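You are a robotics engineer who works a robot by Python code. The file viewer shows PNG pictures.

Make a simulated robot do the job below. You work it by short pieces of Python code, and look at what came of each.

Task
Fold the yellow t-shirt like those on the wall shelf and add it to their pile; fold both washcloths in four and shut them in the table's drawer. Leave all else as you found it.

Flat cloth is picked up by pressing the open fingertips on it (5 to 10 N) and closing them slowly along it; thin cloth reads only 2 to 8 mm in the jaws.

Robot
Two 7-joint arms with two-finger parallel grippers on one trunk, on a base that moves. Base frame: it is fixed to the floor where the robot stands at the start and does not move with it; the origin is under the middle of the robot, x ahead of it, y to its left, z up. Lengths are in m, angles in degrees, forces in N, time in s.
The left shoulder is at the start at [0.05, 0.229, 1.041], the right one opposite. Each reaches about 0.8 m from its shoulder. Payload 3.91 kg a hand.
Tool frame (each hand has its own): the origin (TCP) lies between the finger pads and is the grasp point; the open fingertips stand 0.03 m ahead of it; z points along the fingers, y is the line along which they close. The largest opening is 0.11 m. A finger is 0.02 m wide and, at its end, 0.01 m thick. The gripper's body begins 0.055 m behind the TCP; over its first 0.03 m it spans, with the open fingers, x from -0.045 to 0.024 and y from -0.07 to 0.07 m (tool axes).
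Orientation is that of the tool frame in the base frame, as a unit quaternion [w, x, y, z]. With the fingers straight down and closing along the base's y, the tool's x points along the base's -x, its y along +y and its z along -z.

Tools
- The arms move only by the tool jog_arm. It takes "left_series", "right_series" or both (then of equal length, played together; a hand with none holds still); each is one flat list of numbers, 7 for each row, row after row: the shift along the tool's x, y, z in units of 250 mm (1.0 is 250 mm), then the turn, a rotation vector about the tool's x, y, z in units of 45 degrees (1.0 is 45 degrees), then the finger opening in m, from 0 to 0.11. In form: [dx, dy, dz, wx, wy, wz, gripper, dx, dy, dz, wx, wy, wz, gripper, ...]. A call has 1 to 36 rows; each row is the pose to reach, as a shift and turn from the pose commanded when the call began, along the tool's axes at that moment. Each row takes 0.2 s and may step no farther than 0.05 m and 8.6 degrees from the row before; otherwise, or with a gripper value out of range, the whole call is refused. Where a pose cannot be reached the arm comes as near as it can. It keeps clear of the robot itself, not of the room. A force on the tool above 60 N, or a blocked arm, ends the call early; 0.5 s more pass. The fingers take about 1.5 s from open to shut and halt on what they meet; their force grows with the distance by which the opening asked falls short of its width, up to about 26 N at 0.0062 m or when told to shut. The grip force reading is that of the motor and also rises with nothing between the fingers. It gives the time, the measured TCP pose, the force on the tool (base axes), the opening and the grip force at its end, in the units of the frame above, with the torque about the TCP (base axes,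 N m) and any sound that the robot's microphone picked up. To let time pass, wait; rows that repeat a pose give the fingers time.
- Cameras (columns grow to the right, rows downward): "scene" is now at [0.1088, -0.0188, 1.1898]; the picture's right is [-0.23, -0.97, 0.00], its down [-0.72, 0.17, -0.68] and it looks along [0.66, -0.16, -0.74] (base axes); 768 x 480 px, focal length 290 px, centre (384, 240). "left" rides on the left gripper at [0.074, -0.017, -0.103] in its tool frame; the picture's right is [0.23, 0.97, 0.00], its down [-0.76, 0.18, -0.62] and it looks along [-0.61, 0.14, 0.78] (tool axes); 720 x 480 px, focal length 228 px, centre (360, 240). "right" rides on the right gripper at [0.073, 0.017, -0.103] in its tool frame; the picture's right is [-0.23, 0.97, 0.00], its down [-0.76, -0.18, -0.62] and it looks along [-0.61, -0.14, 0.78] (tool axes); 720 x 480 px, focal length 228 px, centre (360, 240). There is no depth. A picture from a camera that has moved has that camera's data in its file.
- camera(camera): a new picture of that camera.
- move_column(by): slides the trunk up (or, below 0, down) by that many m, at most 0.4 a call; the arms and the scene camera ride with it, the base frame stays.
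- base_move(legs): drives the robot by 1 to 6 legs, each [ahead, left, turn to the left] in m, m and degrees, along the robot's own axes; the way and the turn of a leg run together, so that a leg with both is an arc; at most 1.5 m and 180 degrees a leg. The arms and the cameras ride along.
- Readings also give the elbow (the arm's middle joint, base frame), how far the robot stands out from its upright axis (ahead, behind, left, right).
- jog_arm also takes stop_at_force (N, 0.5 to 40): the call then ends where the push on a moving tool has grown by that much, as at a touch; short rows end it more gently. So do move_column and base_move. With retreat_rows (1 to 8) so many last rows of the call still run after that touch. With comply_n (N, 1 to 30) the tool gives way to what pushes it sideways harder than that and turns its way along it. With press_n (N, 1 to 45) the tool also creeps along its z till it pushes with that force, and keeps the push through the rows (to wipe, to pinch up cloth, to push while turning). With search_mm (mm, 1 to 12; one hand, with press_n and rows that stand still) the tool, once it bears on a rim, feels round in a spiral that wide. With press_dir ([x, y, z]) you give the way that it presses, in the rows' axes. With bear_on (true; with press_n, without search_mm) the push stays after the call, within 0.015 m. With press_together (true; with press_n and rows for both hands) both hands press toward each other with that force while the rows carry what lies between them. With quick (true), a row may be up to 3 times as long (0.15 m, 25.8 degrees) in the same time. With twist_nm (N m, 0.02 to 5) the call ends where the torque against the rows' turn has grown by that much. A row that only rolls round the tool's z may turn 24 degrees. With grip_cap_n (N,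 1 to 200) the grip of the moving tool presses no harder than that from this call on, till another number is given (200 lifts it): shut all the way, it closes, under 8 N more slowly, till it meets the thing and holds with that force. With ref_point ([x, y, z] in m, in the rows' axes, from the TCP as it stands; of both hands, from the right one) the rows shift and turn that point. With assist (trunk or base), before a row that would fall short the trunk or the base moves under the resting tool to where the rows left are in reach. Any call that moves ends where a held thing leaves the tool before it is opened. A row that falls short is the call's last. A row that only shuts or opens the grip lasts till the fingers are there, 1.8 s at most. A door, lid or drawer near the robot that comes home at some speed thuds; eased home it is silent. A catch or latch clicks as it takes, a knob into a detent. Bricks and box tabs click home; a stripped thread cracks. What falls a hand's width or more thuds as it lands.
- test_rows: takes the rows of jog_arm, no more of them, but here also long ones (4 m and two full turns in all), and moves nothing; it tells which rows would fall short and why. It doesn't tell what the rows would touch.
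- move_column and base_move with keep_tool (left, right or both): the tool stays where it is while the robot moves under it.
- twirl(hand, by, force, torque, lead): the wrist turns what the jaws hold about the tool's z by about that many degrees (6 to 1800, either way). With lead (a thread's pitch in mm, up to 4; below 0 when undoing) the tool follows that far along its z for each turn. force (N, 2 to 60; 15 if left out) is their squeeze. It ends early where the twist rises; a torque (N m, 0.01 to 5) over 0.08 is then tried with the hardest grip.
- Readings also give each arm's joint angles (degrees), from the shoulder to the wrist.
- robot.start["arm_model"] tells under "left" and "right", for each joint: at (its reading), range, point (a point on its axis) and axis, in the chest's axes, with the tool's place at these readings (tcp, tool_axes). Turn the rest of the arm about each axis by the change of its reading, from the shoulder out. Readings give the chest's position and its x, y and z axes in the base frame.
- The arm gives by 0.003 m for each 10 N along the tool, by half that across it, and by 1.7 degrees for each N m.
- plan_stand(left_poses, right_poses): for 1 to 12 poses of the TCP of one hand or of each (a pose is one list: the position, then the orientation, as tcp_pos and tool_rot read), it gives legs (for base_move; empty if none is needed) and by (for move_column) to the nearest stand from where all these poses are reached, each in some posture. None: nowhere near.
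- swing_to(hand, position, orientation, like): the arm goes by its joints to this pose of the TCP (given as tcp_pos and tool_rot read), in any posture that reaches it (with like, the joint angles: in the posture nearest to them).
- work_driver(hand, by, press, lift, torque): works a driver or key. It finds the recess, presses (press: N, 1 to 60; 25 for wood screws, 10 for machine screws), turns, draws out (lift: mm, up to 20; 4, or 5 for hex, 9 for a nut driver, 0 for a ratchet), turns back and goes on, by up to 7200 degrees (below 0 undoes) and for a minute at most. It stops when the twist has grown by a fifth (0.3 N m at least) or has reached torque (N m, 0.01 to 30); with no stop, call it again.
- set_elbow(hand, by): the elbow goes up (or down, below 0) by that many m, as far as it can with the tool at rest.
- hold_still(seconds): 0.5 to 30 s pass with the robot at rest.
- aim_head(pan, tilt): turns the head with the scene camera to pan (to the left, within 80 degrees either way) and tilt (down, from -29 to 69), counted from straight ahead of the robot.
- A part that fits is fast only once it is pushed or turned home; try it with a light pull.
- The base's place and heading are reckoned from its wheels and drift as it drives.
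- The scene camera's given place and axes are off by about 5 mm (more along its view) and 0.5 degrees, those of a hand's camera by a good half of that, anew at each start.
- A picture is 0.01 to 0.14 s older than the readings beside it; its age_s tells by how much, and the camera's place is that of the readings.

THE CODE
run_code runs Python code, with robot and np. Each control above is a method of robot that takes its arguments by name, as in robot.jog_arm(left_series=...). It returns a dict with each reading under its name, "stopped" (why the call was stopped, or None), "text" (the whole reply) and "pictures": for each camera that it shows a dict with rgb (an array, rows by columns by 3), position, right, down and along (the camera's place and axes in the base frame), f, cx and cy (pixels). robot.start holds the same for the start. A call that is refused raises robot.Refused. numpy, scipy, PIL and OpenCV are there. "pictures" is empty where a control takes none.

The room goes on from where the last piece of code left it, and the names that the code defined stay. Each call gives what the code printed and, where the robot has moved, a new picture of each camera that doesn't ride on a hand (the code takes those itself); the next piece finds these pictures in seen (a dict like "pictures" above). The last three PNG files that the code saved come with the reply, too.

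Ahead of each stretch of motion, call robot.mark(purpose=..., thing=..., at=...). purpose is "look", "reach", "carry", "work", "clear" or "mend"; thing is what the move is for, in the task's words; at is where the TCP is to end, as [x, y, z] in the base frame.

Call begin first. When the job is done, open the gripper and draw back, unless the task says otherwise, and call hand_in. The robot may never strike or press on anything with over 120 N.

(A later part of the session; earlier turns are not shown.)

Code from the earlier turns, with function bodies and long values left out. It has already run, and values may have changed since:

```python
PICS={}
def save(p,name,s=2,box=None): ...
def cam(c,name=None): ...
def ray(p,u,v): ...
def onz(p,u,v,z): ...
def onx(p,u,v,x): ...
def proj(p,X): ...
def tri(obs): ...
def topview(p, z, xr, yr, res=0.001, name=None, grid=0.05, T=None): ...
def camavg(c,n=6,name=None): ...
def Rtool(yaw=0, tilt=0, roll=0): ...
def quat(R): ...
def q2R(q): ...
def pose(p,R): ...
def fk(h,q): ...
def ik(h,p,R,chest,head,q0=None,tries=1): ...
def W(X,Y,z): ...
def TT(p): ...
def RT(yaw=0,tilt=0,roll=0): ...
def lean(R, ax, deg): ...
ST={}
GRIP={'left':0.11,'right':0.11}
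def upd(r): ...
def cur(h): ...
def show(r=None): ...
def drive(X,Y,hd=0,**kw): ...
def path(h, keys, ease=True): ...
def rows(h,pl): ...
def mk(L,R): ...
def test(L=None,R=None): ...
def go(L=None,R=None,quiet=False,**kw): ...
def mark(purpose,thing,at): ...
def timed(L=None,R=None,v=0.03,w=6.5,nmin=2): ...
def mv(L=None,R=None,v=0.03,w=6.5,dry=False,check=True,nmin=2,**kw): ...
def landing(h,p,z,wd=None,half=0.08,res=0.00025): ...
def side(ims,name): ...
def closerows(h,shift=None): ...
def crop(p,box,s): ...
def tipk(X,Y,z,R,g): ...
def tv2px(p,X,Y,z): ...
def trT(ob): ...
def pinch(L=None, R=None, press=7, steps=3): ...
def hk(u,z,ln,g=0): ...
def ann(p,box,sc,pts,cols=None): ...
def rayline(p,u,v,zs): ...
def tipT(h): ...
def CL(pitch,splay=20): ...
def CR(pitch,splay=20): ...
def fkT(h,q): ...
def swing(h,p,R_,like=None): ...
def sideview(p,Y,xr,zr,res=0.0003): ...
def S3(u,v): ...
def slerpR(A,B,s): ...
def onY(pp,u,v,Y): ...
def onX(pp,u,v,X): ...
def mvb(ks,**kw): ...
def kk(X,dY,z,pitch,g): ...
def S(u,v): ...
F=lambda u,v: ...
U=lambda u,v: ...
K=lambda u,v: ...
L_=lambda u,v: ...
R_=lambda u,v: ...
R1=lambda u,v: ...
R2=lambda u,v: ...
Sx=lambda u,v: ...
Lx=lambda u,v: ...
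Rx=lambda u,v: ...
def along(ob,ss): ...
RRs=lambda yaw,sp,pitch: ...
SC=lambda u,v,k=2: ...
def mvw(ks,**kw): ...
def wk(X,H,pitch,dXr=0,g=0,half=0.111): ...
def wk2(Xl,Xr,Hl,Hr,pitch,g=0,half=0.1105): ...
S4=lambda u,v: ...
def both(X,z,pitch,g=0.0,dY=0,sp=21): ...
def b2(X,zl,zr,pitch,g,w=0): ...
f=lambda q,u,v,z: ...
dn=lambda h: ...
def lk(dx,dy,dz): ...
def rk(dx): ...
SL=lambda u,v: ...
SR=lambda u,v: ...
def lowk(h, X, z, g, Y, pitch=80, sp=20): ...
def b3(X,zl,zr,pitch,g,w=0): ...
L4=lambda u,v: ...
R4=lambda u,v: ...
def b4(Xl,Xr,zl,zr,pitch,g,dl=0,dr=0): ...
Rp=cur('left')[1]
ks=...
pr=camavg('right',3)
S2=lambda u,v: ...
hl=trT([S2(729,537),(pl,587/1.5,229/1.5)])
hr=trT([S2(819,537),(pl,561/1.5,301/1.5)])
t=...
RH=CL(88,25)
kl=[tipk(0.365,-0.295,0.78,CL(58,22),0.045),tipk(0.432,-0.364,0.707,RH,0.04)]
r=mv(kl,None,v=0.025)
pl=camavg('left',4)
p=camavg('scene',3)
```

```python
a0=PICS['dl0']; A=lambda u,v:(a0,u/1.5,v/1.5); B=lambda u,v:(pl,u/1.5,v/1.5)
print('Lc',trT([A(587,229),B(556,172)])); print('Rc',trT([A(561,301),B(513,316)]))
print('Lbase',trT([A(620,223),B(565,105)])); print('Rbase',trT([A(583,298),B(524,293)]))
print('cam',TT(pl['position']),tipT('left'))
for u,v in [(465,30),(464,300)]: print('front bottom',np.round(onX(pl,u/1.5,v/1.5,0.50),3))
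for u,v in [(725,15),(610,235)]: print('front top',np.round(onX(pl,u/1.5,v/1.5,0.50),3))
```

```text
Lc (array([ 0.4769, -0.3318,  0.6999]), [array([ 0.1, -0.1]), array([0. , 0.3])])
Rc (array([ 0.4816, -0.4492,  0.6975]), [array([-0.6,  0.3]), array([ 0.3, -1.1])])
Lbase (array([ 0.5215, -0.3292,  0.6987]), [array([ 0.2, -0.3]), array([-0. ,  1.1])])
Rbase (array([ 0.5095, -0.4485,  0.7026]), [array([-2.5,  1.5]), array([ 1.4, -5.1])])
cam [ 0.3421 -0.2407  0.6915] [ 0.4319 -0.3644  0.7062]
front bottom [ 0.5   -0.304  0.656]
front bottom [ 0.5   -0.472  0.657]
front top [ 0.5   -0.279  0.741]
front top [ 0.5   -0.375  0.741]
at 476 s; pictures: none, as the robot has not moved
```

```python
ps=cam('scene'); pl=cam('left'); pr=cam('right')
save(ps,'s.png',1.5); save(pl,'l.png',1.5); save(pr,'r.png',1.5)
print(tipT('left'), tipT('right'))
print(ST.keys())
```

```text
[ 0.4319 -0.3644  0.7062] [ 0.4397 -0.5033  0.8719]
dict_keys(['stopped', 'taken', 'time', 'left_tcp_pos', 'left_tool_rot', 'left_wrist_force', 'left_wrist_torque', 'left_width', 'left_grip_force', 'left_joint angles', 'left_elbow', 'right_tcp_pos', 'right_tool_rot', 'right_wrist_force', 'right_wrist_torque', 'right_width', 'right_grip_force', 'right_joint angles', 'right_elbow', 'trunk travel left (down, up)', 'robot x, y, heading', 'stands out', 'chest position', 'chest axes', 'head pan, tilt', "left joints allow a turn about the tool's z of", "right joints allow a turn about the tool's z of", 'left_mean force', 'right_mean force'])
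at 476 s; pictures: s.png.png, l.png.png, r.png.png
```

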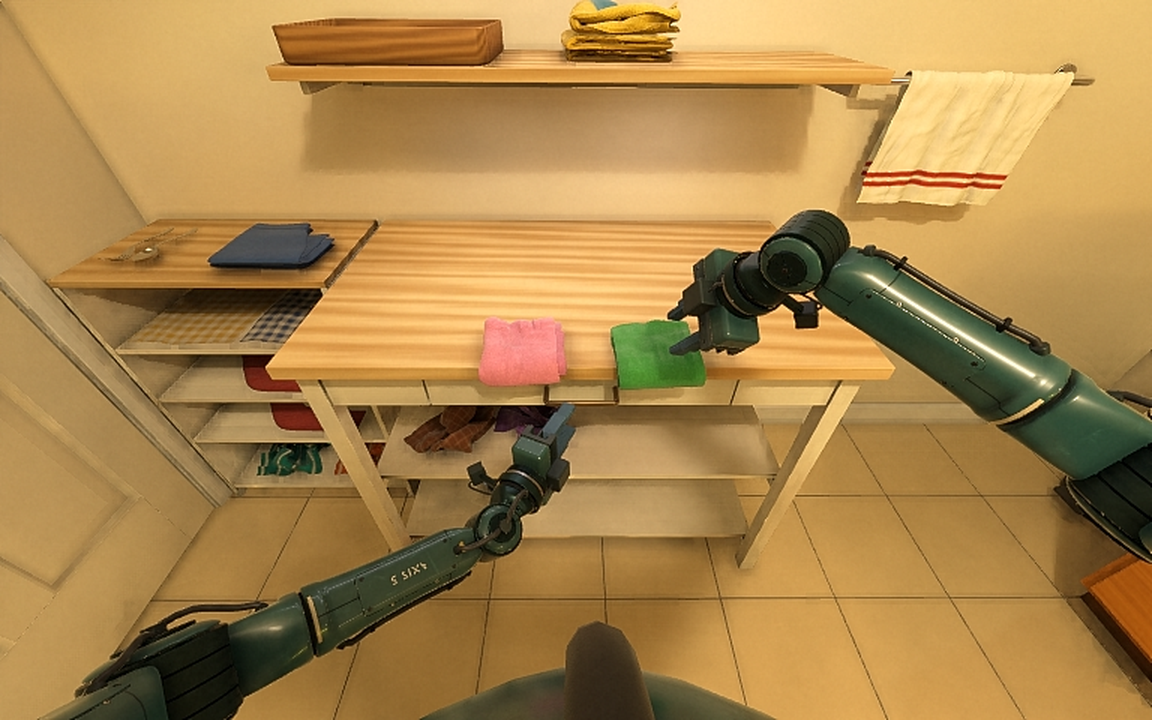

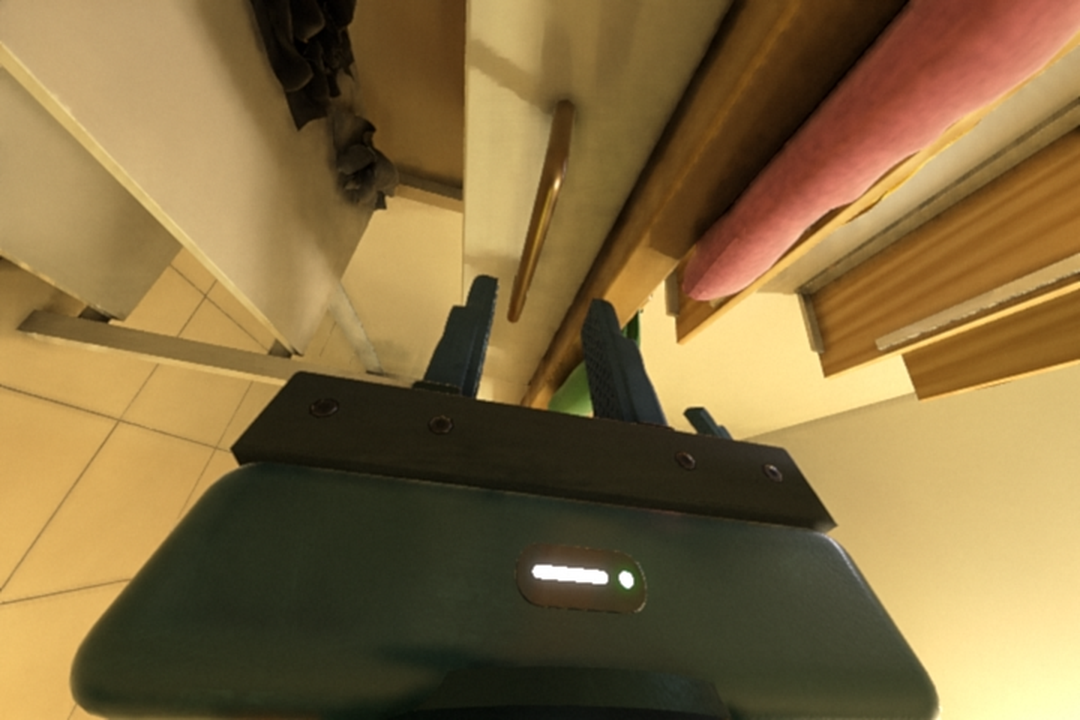

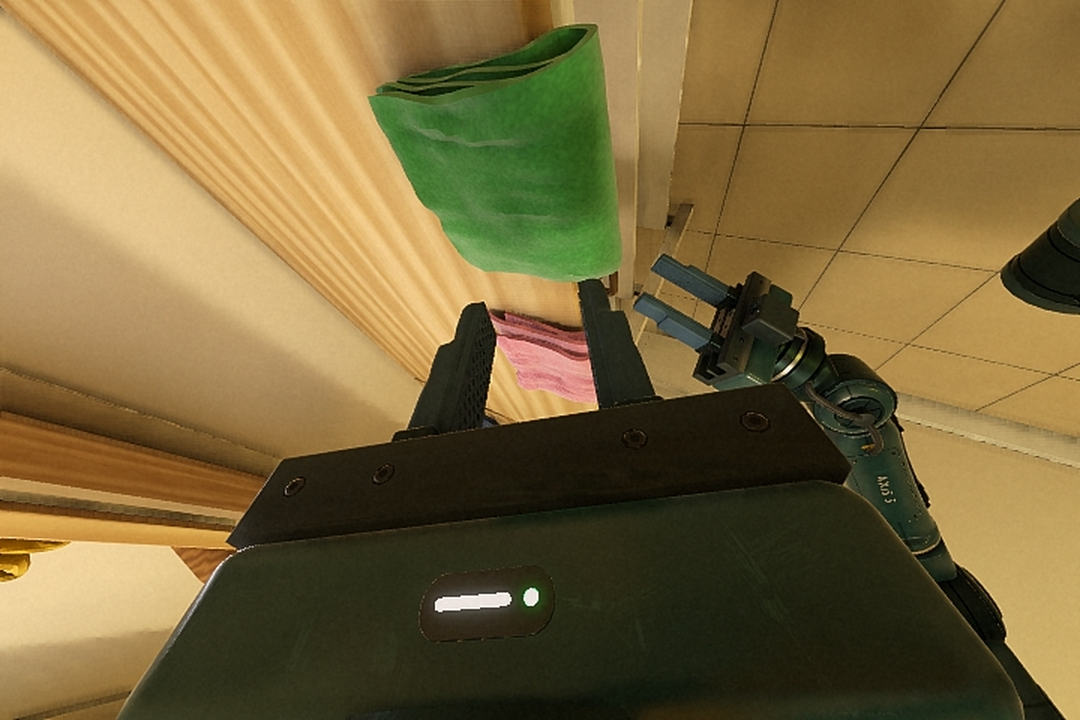

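```python
mark('reach',"the table's drawer",W(0.465,-0.378,0.701))
r=mv([tipk(0.494,-0.390,0.701,RH,0.038)],None,v=0.015,stop_at_force=8)
print(tipT('left'))
pl=cam('left'); save(pl,'l',1.5)
pr=cam('right'); save(pr,'r',3,(380,130,520,280))
```

```text
left T [ 0.4673 -0.3764  0.7033] z [ 0.91 -0.42 -0.03] y [0.04 0.   1.  ] F [ 1.1  2.1 -3.5] w 0.0377 gf 0.0 q [ 39.  10. -70.  54. -92. -28.  50.] elb [ 0.09 -0.12  0.84]
right T [ 0.4249 -0.5139  0.8959] z [ 0.49  0.35 -0.8 ] y [-0.85 -0.01 -0.53] F [0.3 0.2 0.4] w 0.0398 gf 0.1 q [ 63.  38. -57.  95.  61. -70. -47.] elb [ 0.13 -0.79  0.97]
t 478.6 chest [-0.158 -0.382  1.073] head 0.1 []
[ 0.4945 -0.389   0.7023]
at 479 s; pictures: scene, l.png, r.png
```

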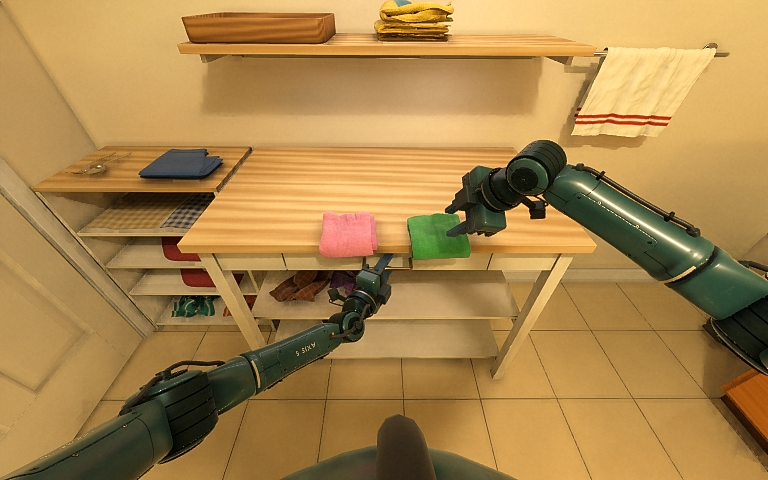

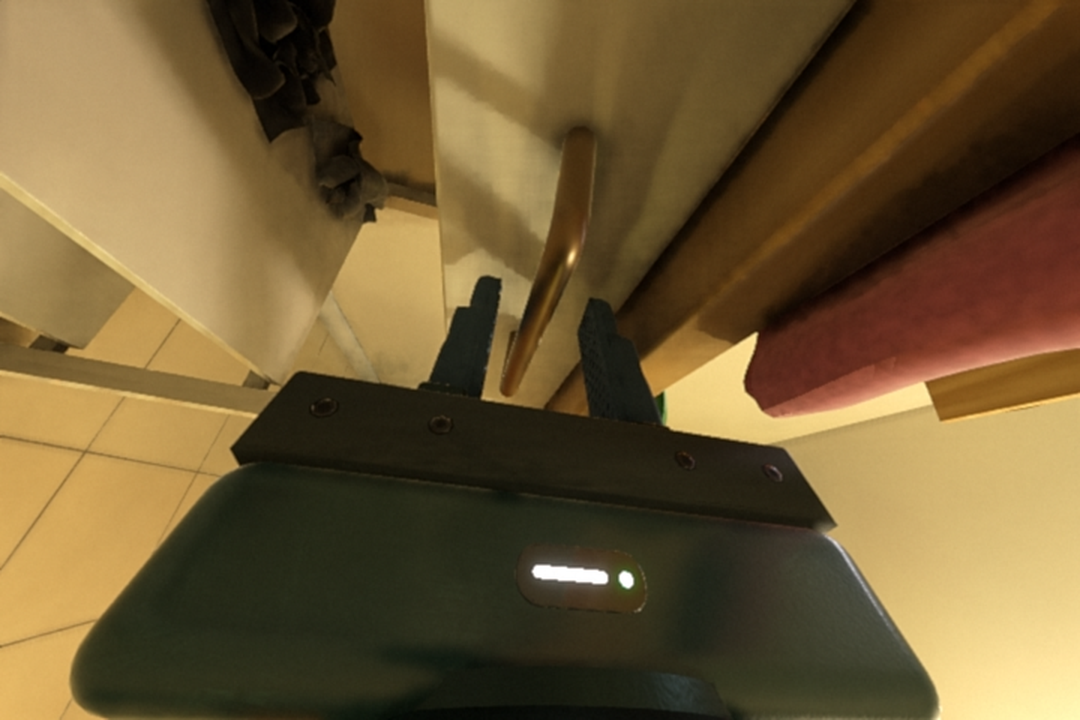

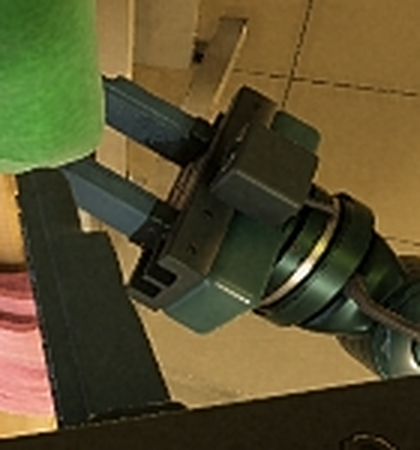

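```python
mark('work',"the table's drawer",W(0.29,-0.378,0.701))
p0,R0=cur('left')[:2]
r=go([(p0,R0,0.0)]*1,None)
print(tipT('left'))
if ST['left_width']>0.004:
    xs=[0.490,0.483,0.473,0.459,0.441,0.42,0.398,0.376,0.355,0.337,0.324,0.316]
    t0=tipT('left')
    rows=[]
    for x in xs:
        k=tipk(x,t0[1],t0[2],RH,0.0)
        rows.append(k)
    print(rows[0])
```

```text
left T [ 0.4669 -0.3762  0.6978] z [ 0.91 -0.42 -0.04] y [ 0.04 -0.01  1.  ] F [ 4.1  0.7 -7.6] w 0.0098 gf 25.7 q [ 39.  10. -70.  53. -92. -28.  50.] elb [ 0.09 -0.12  0.84]
right T [ 0.4257 -0.514   0.8957] z [ 0.49  0.35 -0.8 ] y [-0.85 -0.01 -0.53] F [0.1 0.2 0.3] w 0.0398 gf 0.1 q [ 64.  38. -57.  95.  61. -70. -47.] elb [ 0.13 -0.79  0.97]
t 479.6 chest [-0.157 -0.382  1.073] head 0.1 []
[ 0.494  -0.3889  0.6965]
(array([ 0.5337, -0.2662,  0.6975]), array([[ 0.2145,  0.0341,  0.9761],
       [ 0.9766,  0.0076, -0.2149],
       [-0.0147,  0.9994, -0.0316]]), 0.0)
at 480 s; pictures: scene
```

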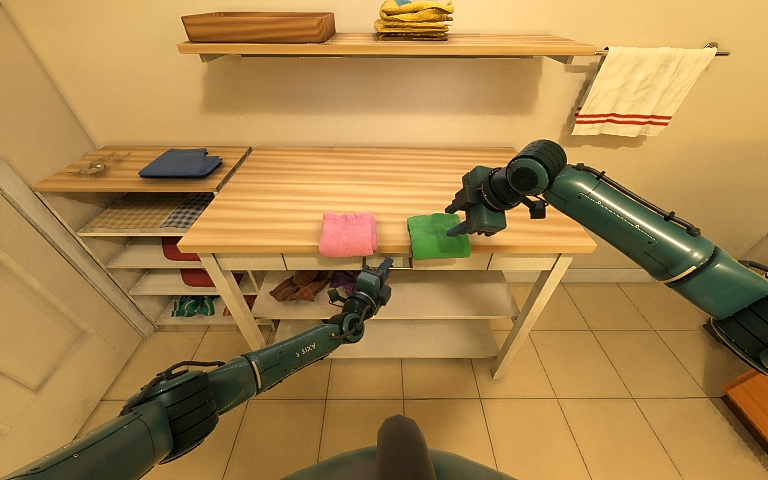

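```python
print(cur('left')[0], ST['left_tcp_pos'])
r=go(rows,None,comply_n=8)
print(tipT('left'), r['stopped'])
print(r['text'][:600])
```

```text
[ 0.5377 -0.2653  0.6978] [0.5377, -0.2653, 0.6978]
Traceback (most recent call last):
  File "code174", line 3, in <module>
    r=go(rows,None,comply_n=8)
  File "code11", line 65, in go
    a=mk(L,R); r=upd(robot.jog_arm(**a,**kw))
  File "code11", line 59, in mk
    kw[h+'_series'],mx=rows(h,pl)
                       ~~~~^^^^^^
TypeError: 'list' object is not callable
at 480 s; pictures: none, as the robot has not moved
```

```python
import gc,dis,types
pull_rows=rows
print([o for o in gc.get_objects() if isinstance(o,types.FunctionType) and o.__name__=='rows'])
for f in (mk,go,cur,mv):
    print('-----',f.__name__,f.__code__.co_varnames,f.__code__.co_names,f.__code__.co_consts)
dis.dis(mk)
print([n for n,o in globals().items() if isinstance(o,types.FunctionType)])
```

```text
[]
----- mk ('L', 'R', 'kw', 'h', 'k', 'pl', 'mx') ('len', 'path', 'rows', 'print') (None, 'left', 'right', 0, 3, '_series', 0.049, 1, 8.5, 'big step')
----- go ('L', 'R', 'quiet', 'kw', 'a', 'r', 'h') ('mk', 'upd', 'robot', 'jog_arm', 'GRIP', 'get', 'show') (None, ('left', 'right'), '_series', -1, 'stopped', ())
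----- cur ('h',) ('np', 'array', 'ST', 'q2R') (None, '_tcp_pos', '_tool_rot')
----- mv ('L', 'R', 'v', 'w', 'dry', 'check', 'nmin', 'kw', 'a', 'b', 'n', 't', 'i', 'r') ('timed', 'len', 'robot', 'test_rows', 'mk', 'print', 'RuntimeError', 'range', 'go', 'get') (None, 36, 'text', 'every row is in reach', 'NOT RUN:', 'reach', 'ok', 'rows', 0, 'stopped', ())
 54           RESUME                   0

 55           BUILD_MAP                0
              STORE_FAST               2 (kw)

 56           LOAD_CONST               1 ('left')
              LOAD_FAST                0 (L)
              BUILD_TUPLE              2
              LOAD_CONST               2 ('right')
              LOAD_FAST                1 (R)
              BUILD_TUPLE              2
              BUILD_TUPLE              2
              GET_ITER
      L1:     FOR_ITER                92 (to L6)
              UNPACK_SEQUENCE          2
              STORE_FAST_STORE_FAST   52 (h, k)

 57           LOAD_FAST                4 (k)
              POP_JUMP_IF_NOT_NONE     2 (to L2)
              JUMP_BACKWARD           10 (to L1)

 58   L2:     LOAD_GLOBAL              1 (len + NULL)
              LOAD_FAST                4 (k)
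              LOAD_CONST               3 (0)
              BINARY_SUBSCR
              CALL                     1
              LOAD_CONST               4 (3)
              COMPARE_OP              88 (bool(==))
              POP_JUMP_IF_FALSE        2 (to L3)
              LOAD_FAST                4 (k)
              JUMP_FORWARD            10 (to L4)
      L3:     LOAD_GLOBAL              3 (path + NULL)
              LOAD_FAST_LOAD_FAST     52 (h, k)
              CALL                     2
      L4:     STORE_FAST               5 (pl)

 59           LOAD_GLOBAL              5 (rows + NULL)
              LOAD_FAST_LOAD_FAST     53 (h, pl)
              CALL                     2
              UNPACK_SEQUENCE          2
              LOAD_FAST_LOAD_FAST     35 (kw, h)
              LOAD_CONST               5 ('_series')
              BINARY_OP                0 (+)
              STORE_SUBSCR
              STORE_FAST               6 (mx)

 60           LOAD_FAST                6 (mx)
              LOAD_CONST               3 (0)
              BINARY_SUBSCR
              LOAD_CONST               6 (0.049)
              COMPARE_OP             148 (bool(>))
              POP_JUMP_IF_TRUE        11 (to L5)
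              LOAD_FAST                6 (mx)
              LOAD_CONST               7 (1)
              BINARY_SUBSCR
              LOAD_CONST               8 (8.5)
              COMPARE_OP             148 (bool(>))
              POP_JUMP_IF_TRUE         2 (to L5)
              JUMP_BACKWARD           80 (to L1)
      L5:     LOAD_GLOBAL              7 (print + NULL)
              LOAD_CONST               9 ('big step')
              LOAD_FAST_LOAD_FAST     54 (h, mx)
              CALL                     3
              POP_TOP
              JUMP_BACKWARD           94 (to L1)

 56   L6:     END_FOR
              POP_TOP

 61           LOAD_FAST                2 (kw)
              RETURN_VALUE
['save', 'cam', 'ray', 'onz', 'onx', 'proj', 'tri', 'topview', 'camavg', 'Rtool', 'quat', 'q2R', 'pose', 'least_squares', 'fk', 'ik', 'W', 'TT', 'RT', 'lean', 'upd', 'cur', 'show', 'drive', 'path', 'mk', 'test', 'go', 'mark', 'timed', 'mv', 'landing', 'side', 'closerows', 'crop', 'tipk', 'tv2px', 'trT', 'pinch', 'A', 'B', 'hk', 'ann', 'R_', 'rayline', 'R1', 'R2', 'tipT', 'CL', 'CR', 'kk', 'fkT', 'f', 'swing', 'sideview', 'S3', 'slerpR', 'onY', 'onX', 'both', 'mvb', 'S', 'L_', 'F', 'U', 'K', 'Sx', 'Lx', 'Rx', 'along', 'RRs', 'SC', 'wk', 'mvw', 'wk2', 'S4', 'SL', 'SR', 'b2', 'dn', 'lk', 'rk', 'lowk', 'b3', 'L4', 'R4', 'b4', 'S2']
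at 480 s; pictures: none, as the robot has not moved
```

```python
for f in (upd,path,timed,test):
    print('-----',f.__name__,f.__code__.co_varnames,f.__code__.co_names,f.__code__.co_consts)
from scipy.spatial.transform import Rotation as _Rot
def rows(h,pl):
    p0,R0=cur(h)
    out=[]; mp=0; mr=0; pp,Rp=p0,R0
    for p,R,g in pl:
        p=np.array(p,float)
        d=R0.T@(p-p0)/0.25
        w=_Rot.from_matrix(R0.T@R).as_rotvec(degrees=True)/45
        out+= [float(x) for x in d]+[float(x) for x in w]+[float(g)]
        mp=max(mp,np.linalg.norm(p-pp)); mr=max(mr,np.degrees(_Rot.from_matrix(Rp.T@R).magnitude()))
        pp,Rp=p,R
    return out,(mp,mr)
a=mk(pull_rows,None)
print(np.array(a['left_series']).reshape(-1,7).round(3))
print(robot.test_rows(**a)['text'])
print(GRIP)
```

```text
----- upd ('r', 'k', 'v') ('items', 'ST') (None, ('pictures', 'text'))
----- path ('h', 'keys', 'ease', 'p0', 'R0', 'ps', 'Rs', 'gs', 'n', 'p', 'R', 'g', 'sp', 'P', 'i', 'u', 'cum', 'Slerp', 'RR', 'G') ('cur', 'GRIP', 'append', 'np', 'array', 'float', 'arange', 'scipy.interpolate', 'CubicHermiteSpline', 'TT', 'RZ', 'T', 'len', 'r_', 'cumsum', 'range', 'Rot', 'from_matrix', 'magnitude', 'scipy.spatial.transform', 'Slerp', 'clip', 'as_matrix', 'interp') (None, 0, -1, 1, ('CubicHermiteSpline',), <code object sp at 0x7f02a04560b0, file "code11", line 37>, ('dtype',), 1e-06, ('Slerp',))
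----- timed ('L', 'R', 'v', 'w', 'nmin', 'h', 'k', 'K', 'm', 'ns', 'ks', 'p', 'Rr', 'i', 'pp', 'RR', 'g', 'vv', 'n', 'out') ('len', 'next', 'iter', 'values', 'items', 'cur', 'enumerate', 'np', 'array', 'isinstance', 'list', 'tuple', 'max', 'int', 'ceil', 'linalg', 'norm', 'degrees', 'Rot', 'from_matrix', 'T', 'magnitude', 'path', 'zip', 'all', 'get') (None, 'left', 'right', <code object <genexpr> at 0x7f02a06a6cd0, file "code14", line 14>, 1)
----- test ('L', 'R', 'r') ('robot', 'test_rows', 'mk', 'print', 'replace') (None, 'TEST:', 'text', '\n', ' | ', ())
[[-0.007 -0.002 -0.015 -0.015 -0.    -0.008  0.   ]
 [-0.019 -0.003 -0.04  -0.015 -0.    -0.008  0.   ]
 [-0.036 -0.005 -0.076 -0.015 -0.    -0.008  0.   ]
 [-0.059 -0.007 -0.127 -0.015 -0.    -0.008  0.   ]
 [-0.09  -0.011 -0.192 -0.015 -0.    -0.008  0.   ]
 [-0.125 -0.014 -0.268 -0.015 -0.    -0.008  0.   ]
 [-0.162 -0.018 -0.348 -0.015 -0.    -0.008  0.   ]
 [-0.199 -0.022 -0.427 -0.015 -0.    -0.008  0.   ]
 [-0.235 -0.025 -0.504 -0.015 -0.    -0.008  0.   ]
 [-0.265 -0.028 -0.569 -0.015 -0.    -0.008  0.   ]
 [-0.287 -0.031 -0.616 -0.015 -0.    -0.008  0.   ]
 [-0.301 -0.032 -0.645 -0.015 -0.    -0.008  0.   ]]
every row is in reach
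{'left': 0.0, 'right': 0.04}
at 480 s; pictures: scene
```

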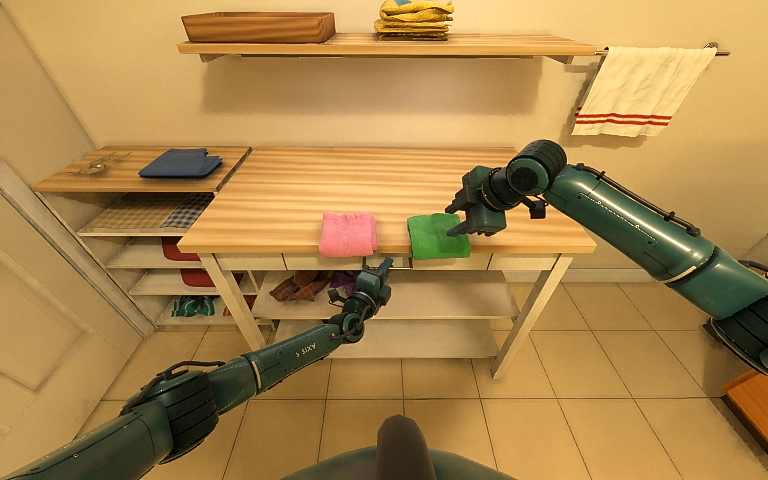

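```python
r=go(pull_rows,None,comply_n=8)
print(tipT('left'), r['stopped'])
ps=cam('scene'); save(ps,'s',3,(250,180,550,380))
```

```text
left T [ 0.296  -0.3789  0.6979] z [ 0.91 -0.41 -0.02] y [ 0.02 -0.01  1.  ] F [17.2 -4.3 -6.6] w 0.0098 gf 26.2 q [ 15.  22. -67.  90. -82. -38.  21.] elb [-0.02 -0.05  0.79]
right T [ 0.426  -0.5138  0.8947] z [ 0.49  0.35 -0.8 ] y [-0.85 -0.01 -0.53] F [0.2 0.2 0.3] w 0.0398 gf 0.0 q [ 63.  38. -57.  95.  61. -70. -47.] elb [ 0.13 -0.79  0.97]
t 482.5 chest [-0.156 -0.382  1.073] head 0.1 []
[ 0.3233 -0.3912  0.6972] None
at 482 s; pictures: scene, s.png
```

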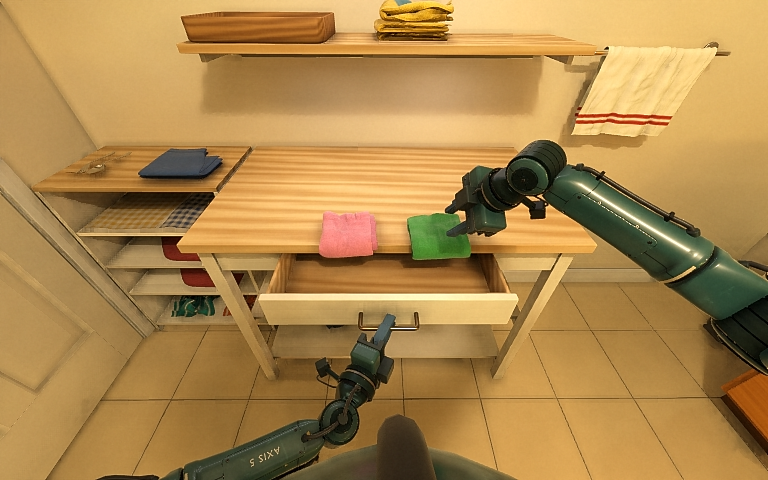

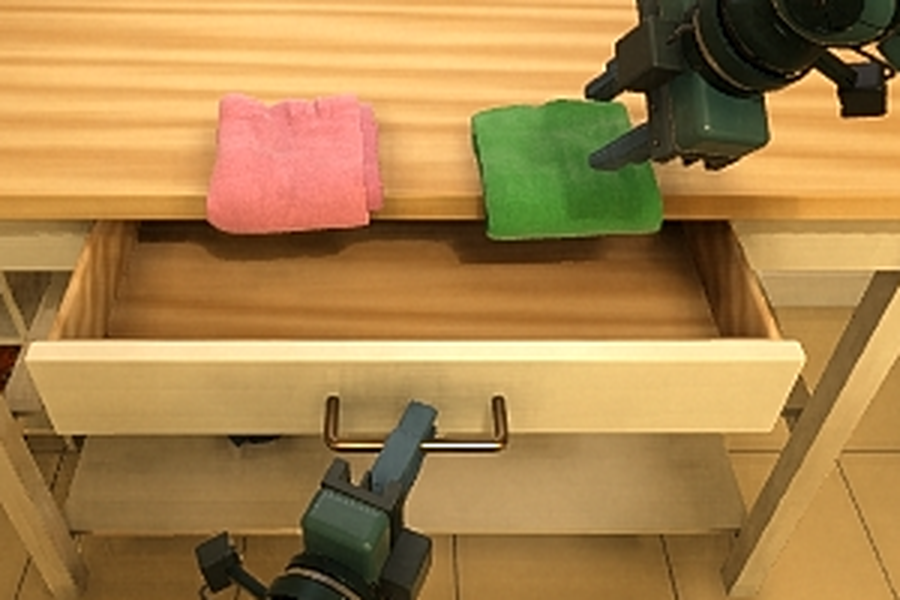

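```python
t0=tipT('left')
for xe in (0.24,0.22,0.20):
    for sp in (25,35,45):
        ks=[tipk(xe,t0[1],0.697,CL(88,sp),0.0)]
        a,b,n=timed(ks,None,0.02,6.5,2) if False else (None,None,None)
        try:
            print(xe,sp,end=' '); mv(ks,None,v=0.02,dry=True)
        except Exception as e: print('X',str(e)[:100])
print(ST['stands out'])
```

```text
0.24 25 ok 5 rows
0.24 35 ok 5 rows
0.24 45 ok 4 rows
0.22 25 NOT RUN: left hand would fall short: row 5, 6 (row 5: the arm would meet the robot's body; short by 0.015 m and 0.0 degrees; the last pose is in reach with the trunk moved by -0.05 m; with assist the robot looks for a place from which the rows are in reach)
0.22 35 ok 6 rows
0.22 45 ok 5 rows
0.2 25 NOT RUN: left hand would fall short: row 5, 6, 7 (row 5: the arm would meet the robot's body; short by 0.019 m and 0.0 degrees; the last pose is in reach with the trunk moved by -0.15 m; with assist the robot looks for a place from which the rows are in reach)
0.2 35 NOT RUN: left hand would fall short: row 6, 7 (row 6: the arm would meet the robot's body; short by 0.017 m and 2.0 degrees; the last pose is in reach with the trunk moved by -0.05 m; with assist the robot looks for a place from which the rows are in reach)
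0.2 45 ok 6 rows
[0.62, 0.3, 0.4, 0.48]
at 482 s; pictures: scene
```

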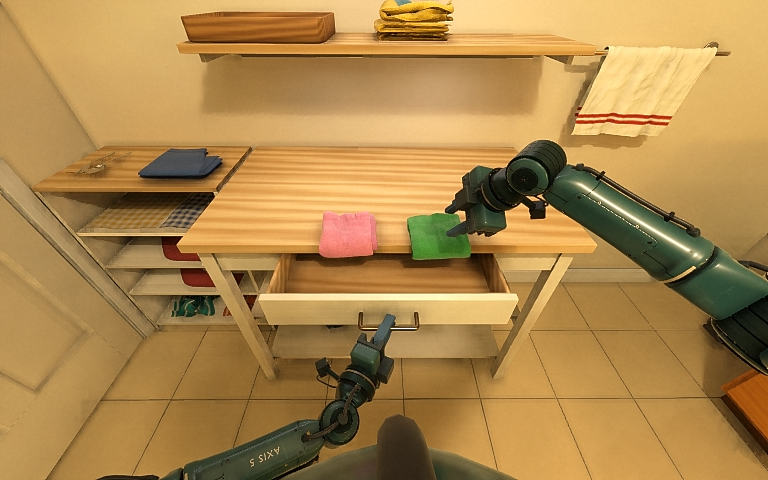

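```python
mark('work',"the table's drawer",W(0.176,-0.379,0.698))
r=upd(robot.base_move(legs=[[-0.12,0,0]],stop_at_force=14)); show(r)
print(tipT('left'), r['stopped'])
print(r['text'][:300])
ps=cam('scene'); save(ps,'s',3,(230,160,570,400))
```

```text
left T [ 0.1761 -0.3798  0.6979] z [ 0.91 -0.41 -0.02] y [ 0.02 -0.01  1.  ] F [16.6 -5.2 -7.1] w 0.0098 gf 26.6 q [ 15.  22. -67.  90. -82. -38.  21.] elb [-0.14 -0.05  0.79]
right T [ 0.3061 -0.5147  0.8947] z [ 0.49  0.35 -0.8 ] y [-0.85 -0.01 -0.53] F [0.1 0.2 0.4] w 0.0398 gf 0.0 q [ 63.  38. -57.  95.  61. -70. -47.] elb [ 0.01 -0.79  0.97]
t 485.4 chest [-0.276 -0.382  1.073] head 0.1 []
[ 0.2035 -0.392   0.6972] None
time: 485.4
left_tcp_pos: [0.2547, -0.3322, 0.6979]
left_tool_rot: [0.542, 0.553, 0.453, 0.441]
left_wrist_force: [17.3, -1.5, -7.1]
left_wrist_torque: [0.34, -0.35, -0.29]
left_width: 0.0098
left_grip_force: 26.6
left_joint angles: [15.1, 21.9, -66.9, 89.7, -82.5, -38.5, 20.6]
left_elbow: [-0.129,
at 485 s; pictures: scene, s.png
```

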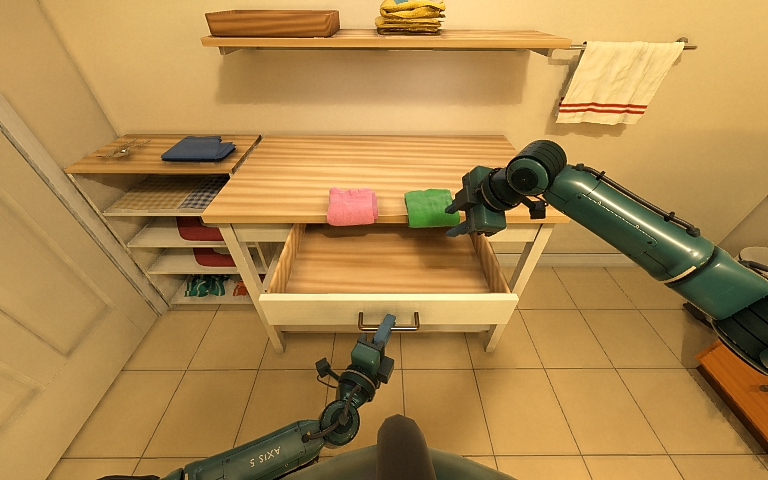

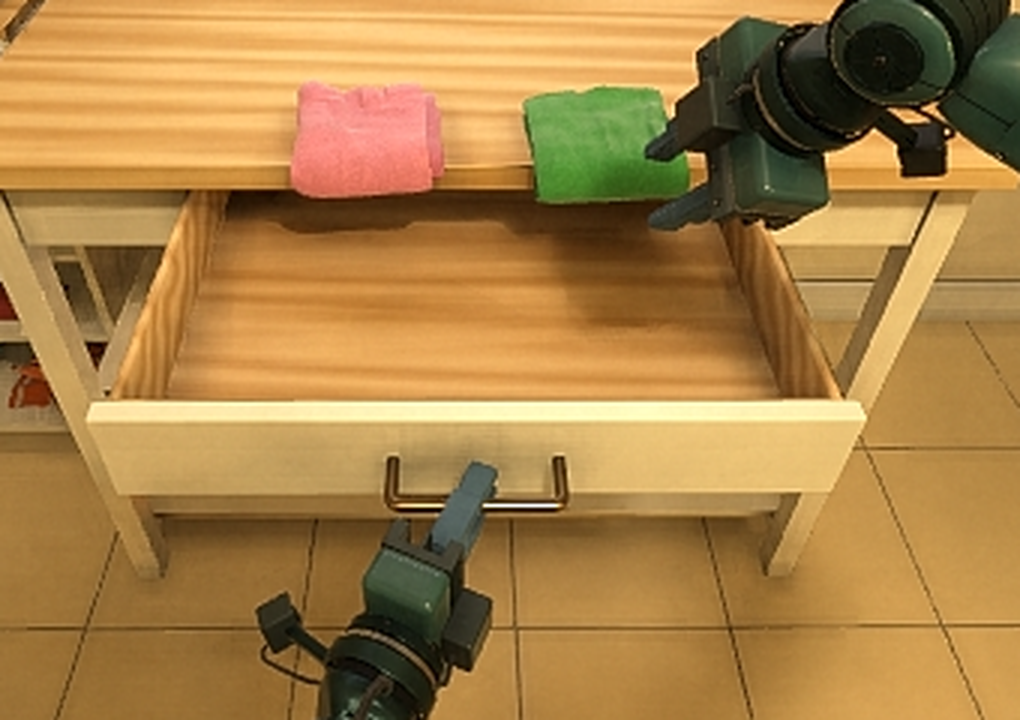

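```python
ps=camavg('scene',4); pr=camavg('right',3); pl=camavg('left',3)
save(ps,'s',4,(240,170,540,350)); save(pr,'r',1.6); save(pl,'l',1.5)
print(TT(ps['position']),TT(pr['position']),TT(pl['position']))
```

```text
[-0.1589 -0.3822  1.2333] [ 0.2551 -0.6197  0.9455] [ 0.1118 -0.27    0.6825]
at 485 s; pictures: s.png, r.png, l.png
```

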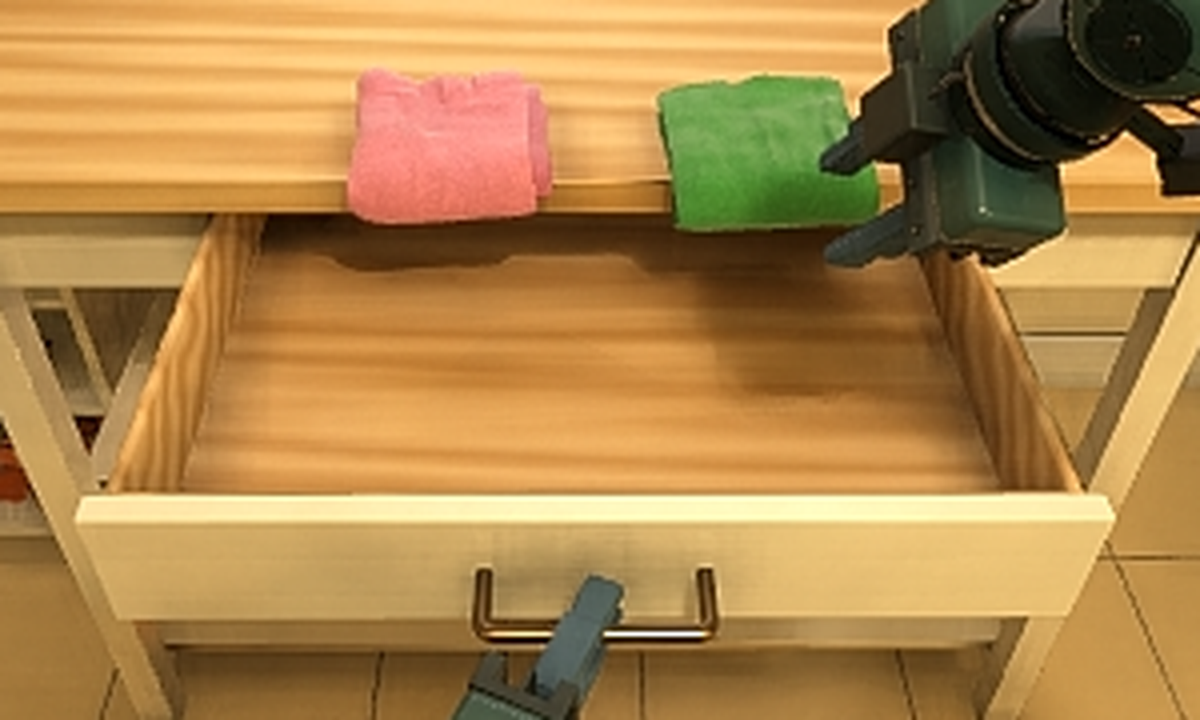

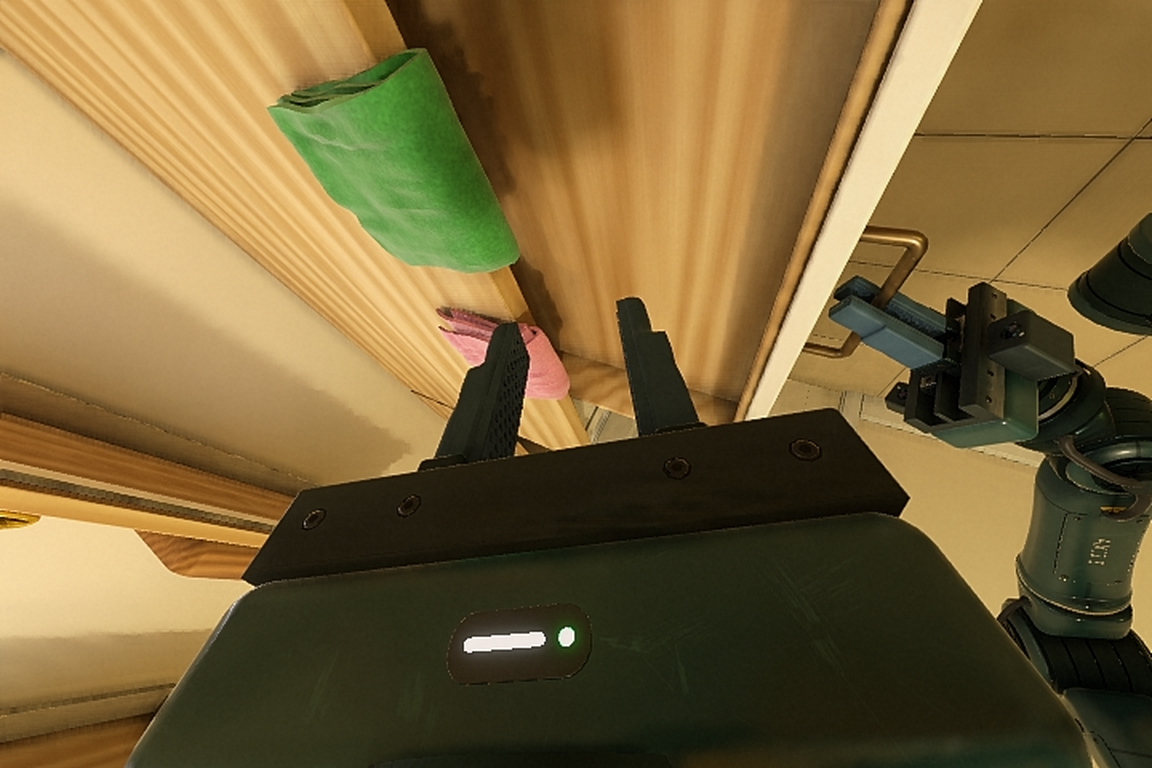

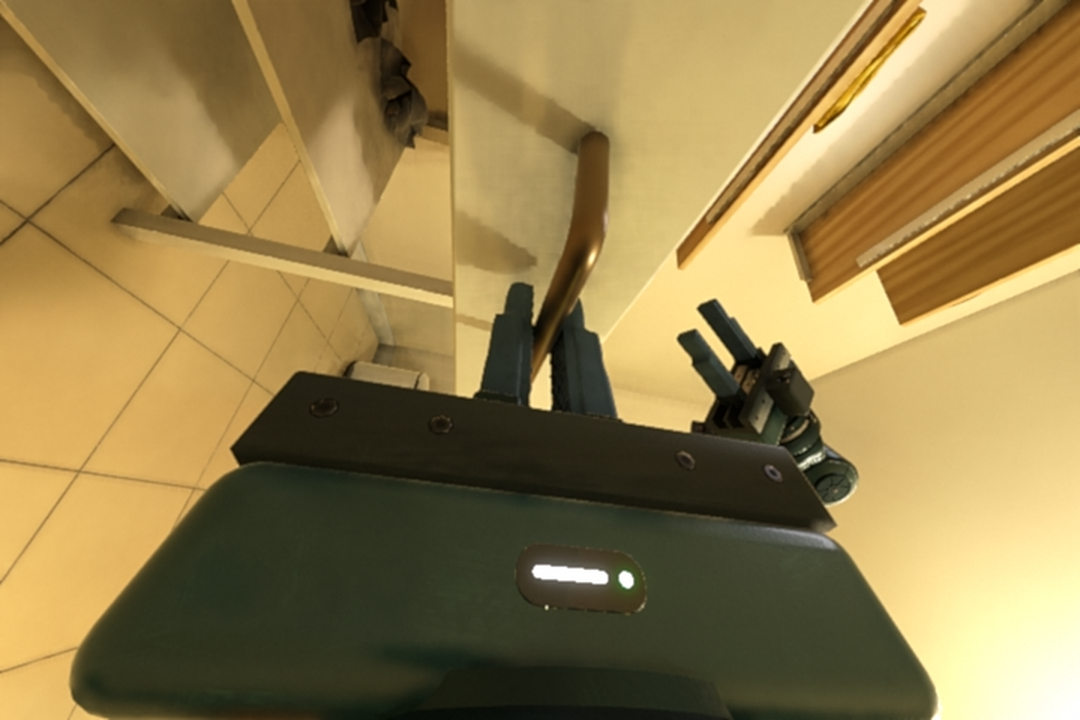

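```python
def sp_(u,v,du=-4,dv=2): return (240+u/4+du,170+v/4+dv)
def zT(p,u,v,z): return TT(onz(p,u,v,z)).round(3)
print('upper fingertip L', zT(ps,*sp_(603,578),0.712), 'expected', tipT('left'))
print('front top outer', zT(ps,*sp_(76,519),0.741), zT(ps,*sp_(1114,517),0.741))
print('front top inner', zT(ps,*sp_(84,496),0.741), zT(ps,*sp_(1104,495),0.741))
print('front bottom', onX(ps,*sp_(120,620),0.222), onX(ps,*sp_(1066,616),0.222))
for z in (0.655,0.665,0.675):
    print(z,'floor L',zT(ps,*sp_(181,488),z),zT(ps,*sp_(264,226),z),'R',zT(ps,*sp_(1000,488),z),zT(ps,*sp_(925,275),z))
print('side top', zT(ps,*sp_(116,488),0.73),zT(ps,*sp_(215,216),0.73),zT(ps,*sp_(1074,488),0.73),zT(ps,*sp_(985,275),0.73))
print('table edge', zT(ps,*sp_(100,181),0.778), zT(ps,*sp_(600,181),0.778), zT(ps,*sp_(1120,181),0.778))
print('pink', [zT(ps,*sp_(u,v),z) for u,v,z in [(352,200,0.785),(535,205,0.785),(550,190,0.785),(360,72,0.795),(525,74,0.795),(545,88,0.785)]])
print('green', [zT(ps,*sp_(u,v,-7,3),z) for u,v,z in [(678,215,0.785),(877,205,0.785),(660,95,0.795),(838,80,0.795)]])
# right camera
def rp(u,v): return (u/1.6,v/1.6)
print('R: table edge', zT(pr,*rp(345,0),0.778), zT(pr,*rp(493,275),0.778), zT(pr,*rp(575,440),0.778))
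print('R: front top', zT(pr,*rp(915,0),0.741), zT(pr,*rp(980,0),0.741), zT(pr,*rp(748,415),0.741), zT(pr,*rp(768,415),0.741))
print('R: green', zT(pr,*rp(268,107),0.795), zT(pr,*rp(425,50),0.785), zT(pr,*rp(518,258),0.785))
for z in (0.655,0.665,0.675): print('R: far floor seam',z, zT(pr,*rp(565,353),z), zT(pr,*rp(735,401),z))
```

```text
upper fingertip L [ 0.207 -0.387  0.712] expected [ 0.2035 -0.392   0.6972]
front top outer [ 0.223 -0.11   0.741] [ 0.225 -0.656  0.741]
front top inner [ 0.238 -0.109  0.741] [ 0.239 -0.656  0.741]
front bottom [ 0.222  -0.1093  0.6494] [ 0.222  -0.6529  0.6543]
0.655 floor L [ 0.314 -0.121  0.655] [ 0.584 -0.114  0.655] R [ 0.315 -0.64   0.655] [ 0.523 -0.638  0.655]
0.665 floor L [ 0.306 -0.125  0.665] [ 0.571 -0.119  0.665] R [ 0.306 -0.635  0.665] [ 0.511 -0.633  0.665]
0.675 floor L [ 0.298 -0.13   0.675] [ 0.559 -0.124  0.675] R [ 0.298 -0.631  0.675] [ 0.5   -0.629  0.675]
side top [ 0.253 -0.119  0.73 ] [ 0.5   -0.112  0.73 ] [ 0.253 -0.647  0.73 ] [ 0.435 -0.645  0.73 ]
table edge [ 0.475 -0.05   0.778] [ 0.476 -0.386  0.778] [ 0.476 -0.736  0.778]
pink [array([ 0.445, -0.226,  0.785]), array([ 0.439, -0.344,  0.785]), array([ 0.456, -0.354,  0.785]), array([ 0.589, -0.21 ,  0.795]), array([ 0.586, -0.332,  0.795]), array([ 0.583, -0.346,  0.785])]
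green [array([ 0.425, -0.428,  0.785]), array([ 0.435, -0.556,  0.785]), array([ 0.552, -0.421,  0.795]), array([ 0.572, -0.551,  0.795])]
R: table edge [ 0.479 -0.585  0.778] [ 0.477 -0.406  0.778] [0.493 0.016 0.778]
R: front top [ 0.242 -0.556  0.741] [ 0.225 -0.555  0.741] [ 0.236 -0.227  0.741] [ 0.218 -0.24   0.741]
R: green [ 0.59  -0.547  0.795] [ 0.432 -0.567  0.785] [ 0.43  -0.442  0.785]
R: far floor seam 0.655 [ 0.556 -0.075  0.655] [ 0.252 -0.092  0.655]
R: far floor seam 0.665 [ 0.546 -0.094  0.665] [ 0.252 -0.11   0.665]
R: far floor seam 0.675 [ 0.536 -0.112  0.675] [ 0.252 -0.128  0.675]
at 485 s; pictures: none, as the robot has not moved
```

```python
p0,R0=cur('left')
t0=tipT('left')
Lk=[tipk(0.166,-0.374,0.700,RH,0.034),tipk(0.162,-0.345,0.775,CL(83,23),0.05),tipk(0.235,-0.31,0.845,CL(75,20),0.07),tipk(0.335,-0.288,0.825,CL(74,20),0.08),tipk(0.402,-0.288,0.792,CL(77,20),0.08)]
tr=tipT('right')
Rk=[tipk(tr[0],tr[1],tr[2],CR(33,20),0.04),tipk(0.325,-0.505,0.865,CR(43,20),0.05),tipk(0.335,-0.505,0.85,CR(58,20),0.07),tipk(0.36,-0.502,0.825,CR(70,20),0.08),tipk(0.398,-0.499,0.794,CR(77,20),0.08)]
mv(Lk,Rk,v=0.03,dry=True)
mark('clear',"the table's drawer",Lk[0][0])
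r=go([(p0,R0,0.034)],None)
print(tipT('left'))
```

```text
ok 16 rows
left T [ 0.1762 -0.3798  0.6978] z [ 0.91 -0.41 -0.03] y [ 0.02 -0.01  1.  ] F [ 1.   2.3 -3.4] w 0.0338 gf 0.1 q [ 15.  22. -67.  90. -82. -38.  20.] elb [-0.14 -0.06  0.79]
right T [ 0.3054 -0.5141  0.8957] z [ 0.49  0.35 -0.8 ] y [-0.85 -0.01 -0.53] F [0.1 0.2 0.3] w 0.0398 gf 0.1 q [ 63.  38. -57.  95.  61. -70. -47.] elb [ 0.01 -0.79  0.97]
t 487.0 chest [-0.277 -0.382  1.073] head 0.1 []
[ 0.2036 -0.3921  0.697 ]
at 487 s; pictures: scene
```

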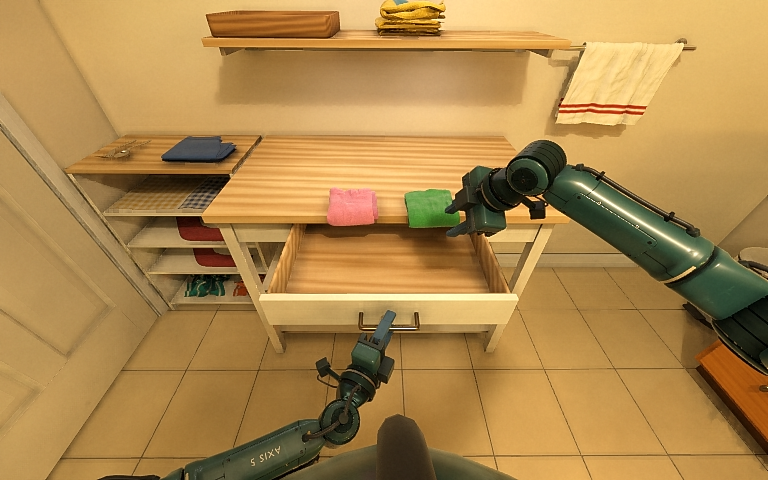

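```python
def plan(L,R,v=0.03,w=6.5,nmin=2):
    o=timed(L,R,v,w,nmin)
    return o
o=plan(Lk,Rk)
print(type(o),len(o))
def tipsof(pl):
    for p,R,g in pl:
        c=TT(p+0.03*R[:,2]); y=R[:,1]*np.sign(R[2,1])
        lo=TT(p+0.03*R[:,2]-y*(g/2+0.01)); b1=TT(p-0.055*R[:,2]-y*0.07); b2=TT(p-0.13*R[:,2]-y*0.06)
        print(c.round(3),'low',lo[[0,2]].round(3),'body',b1[[0,2]].round(3),b2[[0,2]].round(3),round(g,3))
for h,x in zip(('left','right'),o[:2]):
    print(h); tipsof(x if len(x[0])==3 else path(h,x))
```

```text
<class 'tuple'> 2
left
[ 0.184 -0.385  0.698] low [0.183 0.671] body [0.104 0.63 ] [0.036 0.642] 0.034
[ 0.166 -0.374  0.7  ] low [0.165 0.673] body [0.087 0.633] [0.019 0.645] 0.034
[ 0.164 -0.364  0.716] low [0.162 0.686] body [0.083 0.65 ] [0.015 0.664] 0.039
[ 0.162 -0.355  0.747] low [0.16  0.715] body [0.079 0.684] [0.011 0.7  ] 0.045
[ 0.162 -0.345  0.775] low [0.158 0.74 ] body [0.076 0.715] [0.009 0.733] 0.05
[ 0.169 -0.336  0.798] low [0.163 0.761] body [0.081 0.741] [0.014 0.762] 0.055
[ 0.188 -0.326  0.821] low [0.18  0.781] body [0.096 0.768] [0.03  0.792] 0.06
[ 0.212 -0.318  0.838] low [0.202 0.797] body [0.118 0.789] [0.052 0.816] 0.065
[ 0.235 -0.31   0.845] low [0.223 0.802] body [0.14  0.798] [0.074 0.826] 0.07
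[ 0.258 -0.303  0.843] low [0.246 0.798] body [0.163 0.797] [0.097 0.825] 0.073
[ 0.284 -0.296  0.838] low [0.271 0.793] body [0.188 0.792] [0.123 0.821] 0.075
[ 0.31  -0.29   0.832] low [0.297 0.785] body [0.214 0.786] [0.149 0.815] 0.077
[ 0.335 -0.288  0.825] low [0.321 0.777] body [0.239 0.78 ] [0.174 0.809] 0.08
[ 0.361 -0.288  0.814] low [0.348 0.766] body [0.266 0.768] [0.201 0.796] 0.08
[ 0.387 -0.288  0.801] low [0.375 0.752] body [0.293 0.752] [0.227 0.779] 0.08
[ 0.402 -0.288  0.792] low [0.391 0.743] body [0.308 0.742] [0.242 0.767] 0.08
right
[ 0.32  -0.504  0.872] low [0.295 0.855] body [0.219 0.902] [0.19  0.966] 0.04
[ 0.321 -0.504  0.871] low [0.296 0.854] body [0.219 0.9  ] [0.189 0.964] 0.04
[ 0.322 -0.504  0.87 ] low [0.296 0.851] body [0.219 0.894] [0.186 0.958] 0.043
[ 0.323 -0.505  0.867] low [0.298 0.846] body [0.219 0.885] [0.182 0.946] 0.047
[ 0.325 -0.505  0.865] low [0.299 0.841] body [0.219 0.876] [0.179 0.934] 0.05
[ 0.327 -0.505  0.862] low [0.301 0.835] body [0.221 0.866] [0.176 0.922] 0.055
[ 0.329 -0.505  0.859] low [0.304 0.828] body [0.223 0.855] [0.175 0.908] 0.06
[ 0.332 -0.505  0.855] low [0.307 0.82 ] body [0.226 0.844] [0.175 0.893] 0.065
[ 0.335 -0.505  0.85 ] low [0.311 0.812] body [0.23  0.833] [0.176 0.879] 0.07
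[ 0.339 -0.505  0.845] low [0.317 0.804] body [0.235 0.822] [0.178 0.865] 0.073
[ 0.345 -0.504  0.839] low [0.324 0.796] body [0.243 0.811] [0.183 0.85 ] 0.075
[ 0.352 -0.503  0.833] low [0.333 0.788] body [0.251 0.799] [0.19  0.835] 0.077
[ 0.36  -0.502  0.825] low [0.343 0.778] body [0.261 0.787] [0.198 0.82 ] 0.08
[ 0.373 -0.501  0.814] low [0.358 0.766] body [0.276 0.771] [0.211 0.801] 0.08
[ 0.388 -0.5    0.802] low [0.375 0.753] body [0.293 0.754] [0.227 0.781] 0.08
[ 0.398 -0.499  0.794] low [0.387 0.745] body [0.304 0.744] [0.238 0.769] 0.08
at 487 s; pictures: none, as the robot has not moved
```

```python
mark('reach','both washcloths',Lk[-1][0])
r=mv(Lk,Rk,v=0.03)
pl=camavg('left',2); pr=camavg('right',2)
save(pl,'l',1.5); save(pr,'r',1.5)
```

```text
left T [ 0.374  -0.277   0.7985] z [ 0.91 -0.35 -0.21] y [0.22 0.01 0.97] F [ 1.3  2.5 -2.8] w 0.0804 gf 0.0 q [ 40.  27. -56.  80. -16. -22. -19.] elb [-0.04 -0.03  0.86]
right T [ 0.3702 -0.5095  0.8   ] z [ 0.91  0.34 -0.21] y [-0.23  0.   -0.97] F [0.1 0.1 0.5] w 0.0809 gf 0.1 q [ 36.  28. -50.  83.  -8. -21. -31.] elb [-0.05 -0.74  0.86]
t 490.7 chest [-0.277 -0.382  1.074] head 0.1 []
at 491 s; pictures: scene, l.png, r.png
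```

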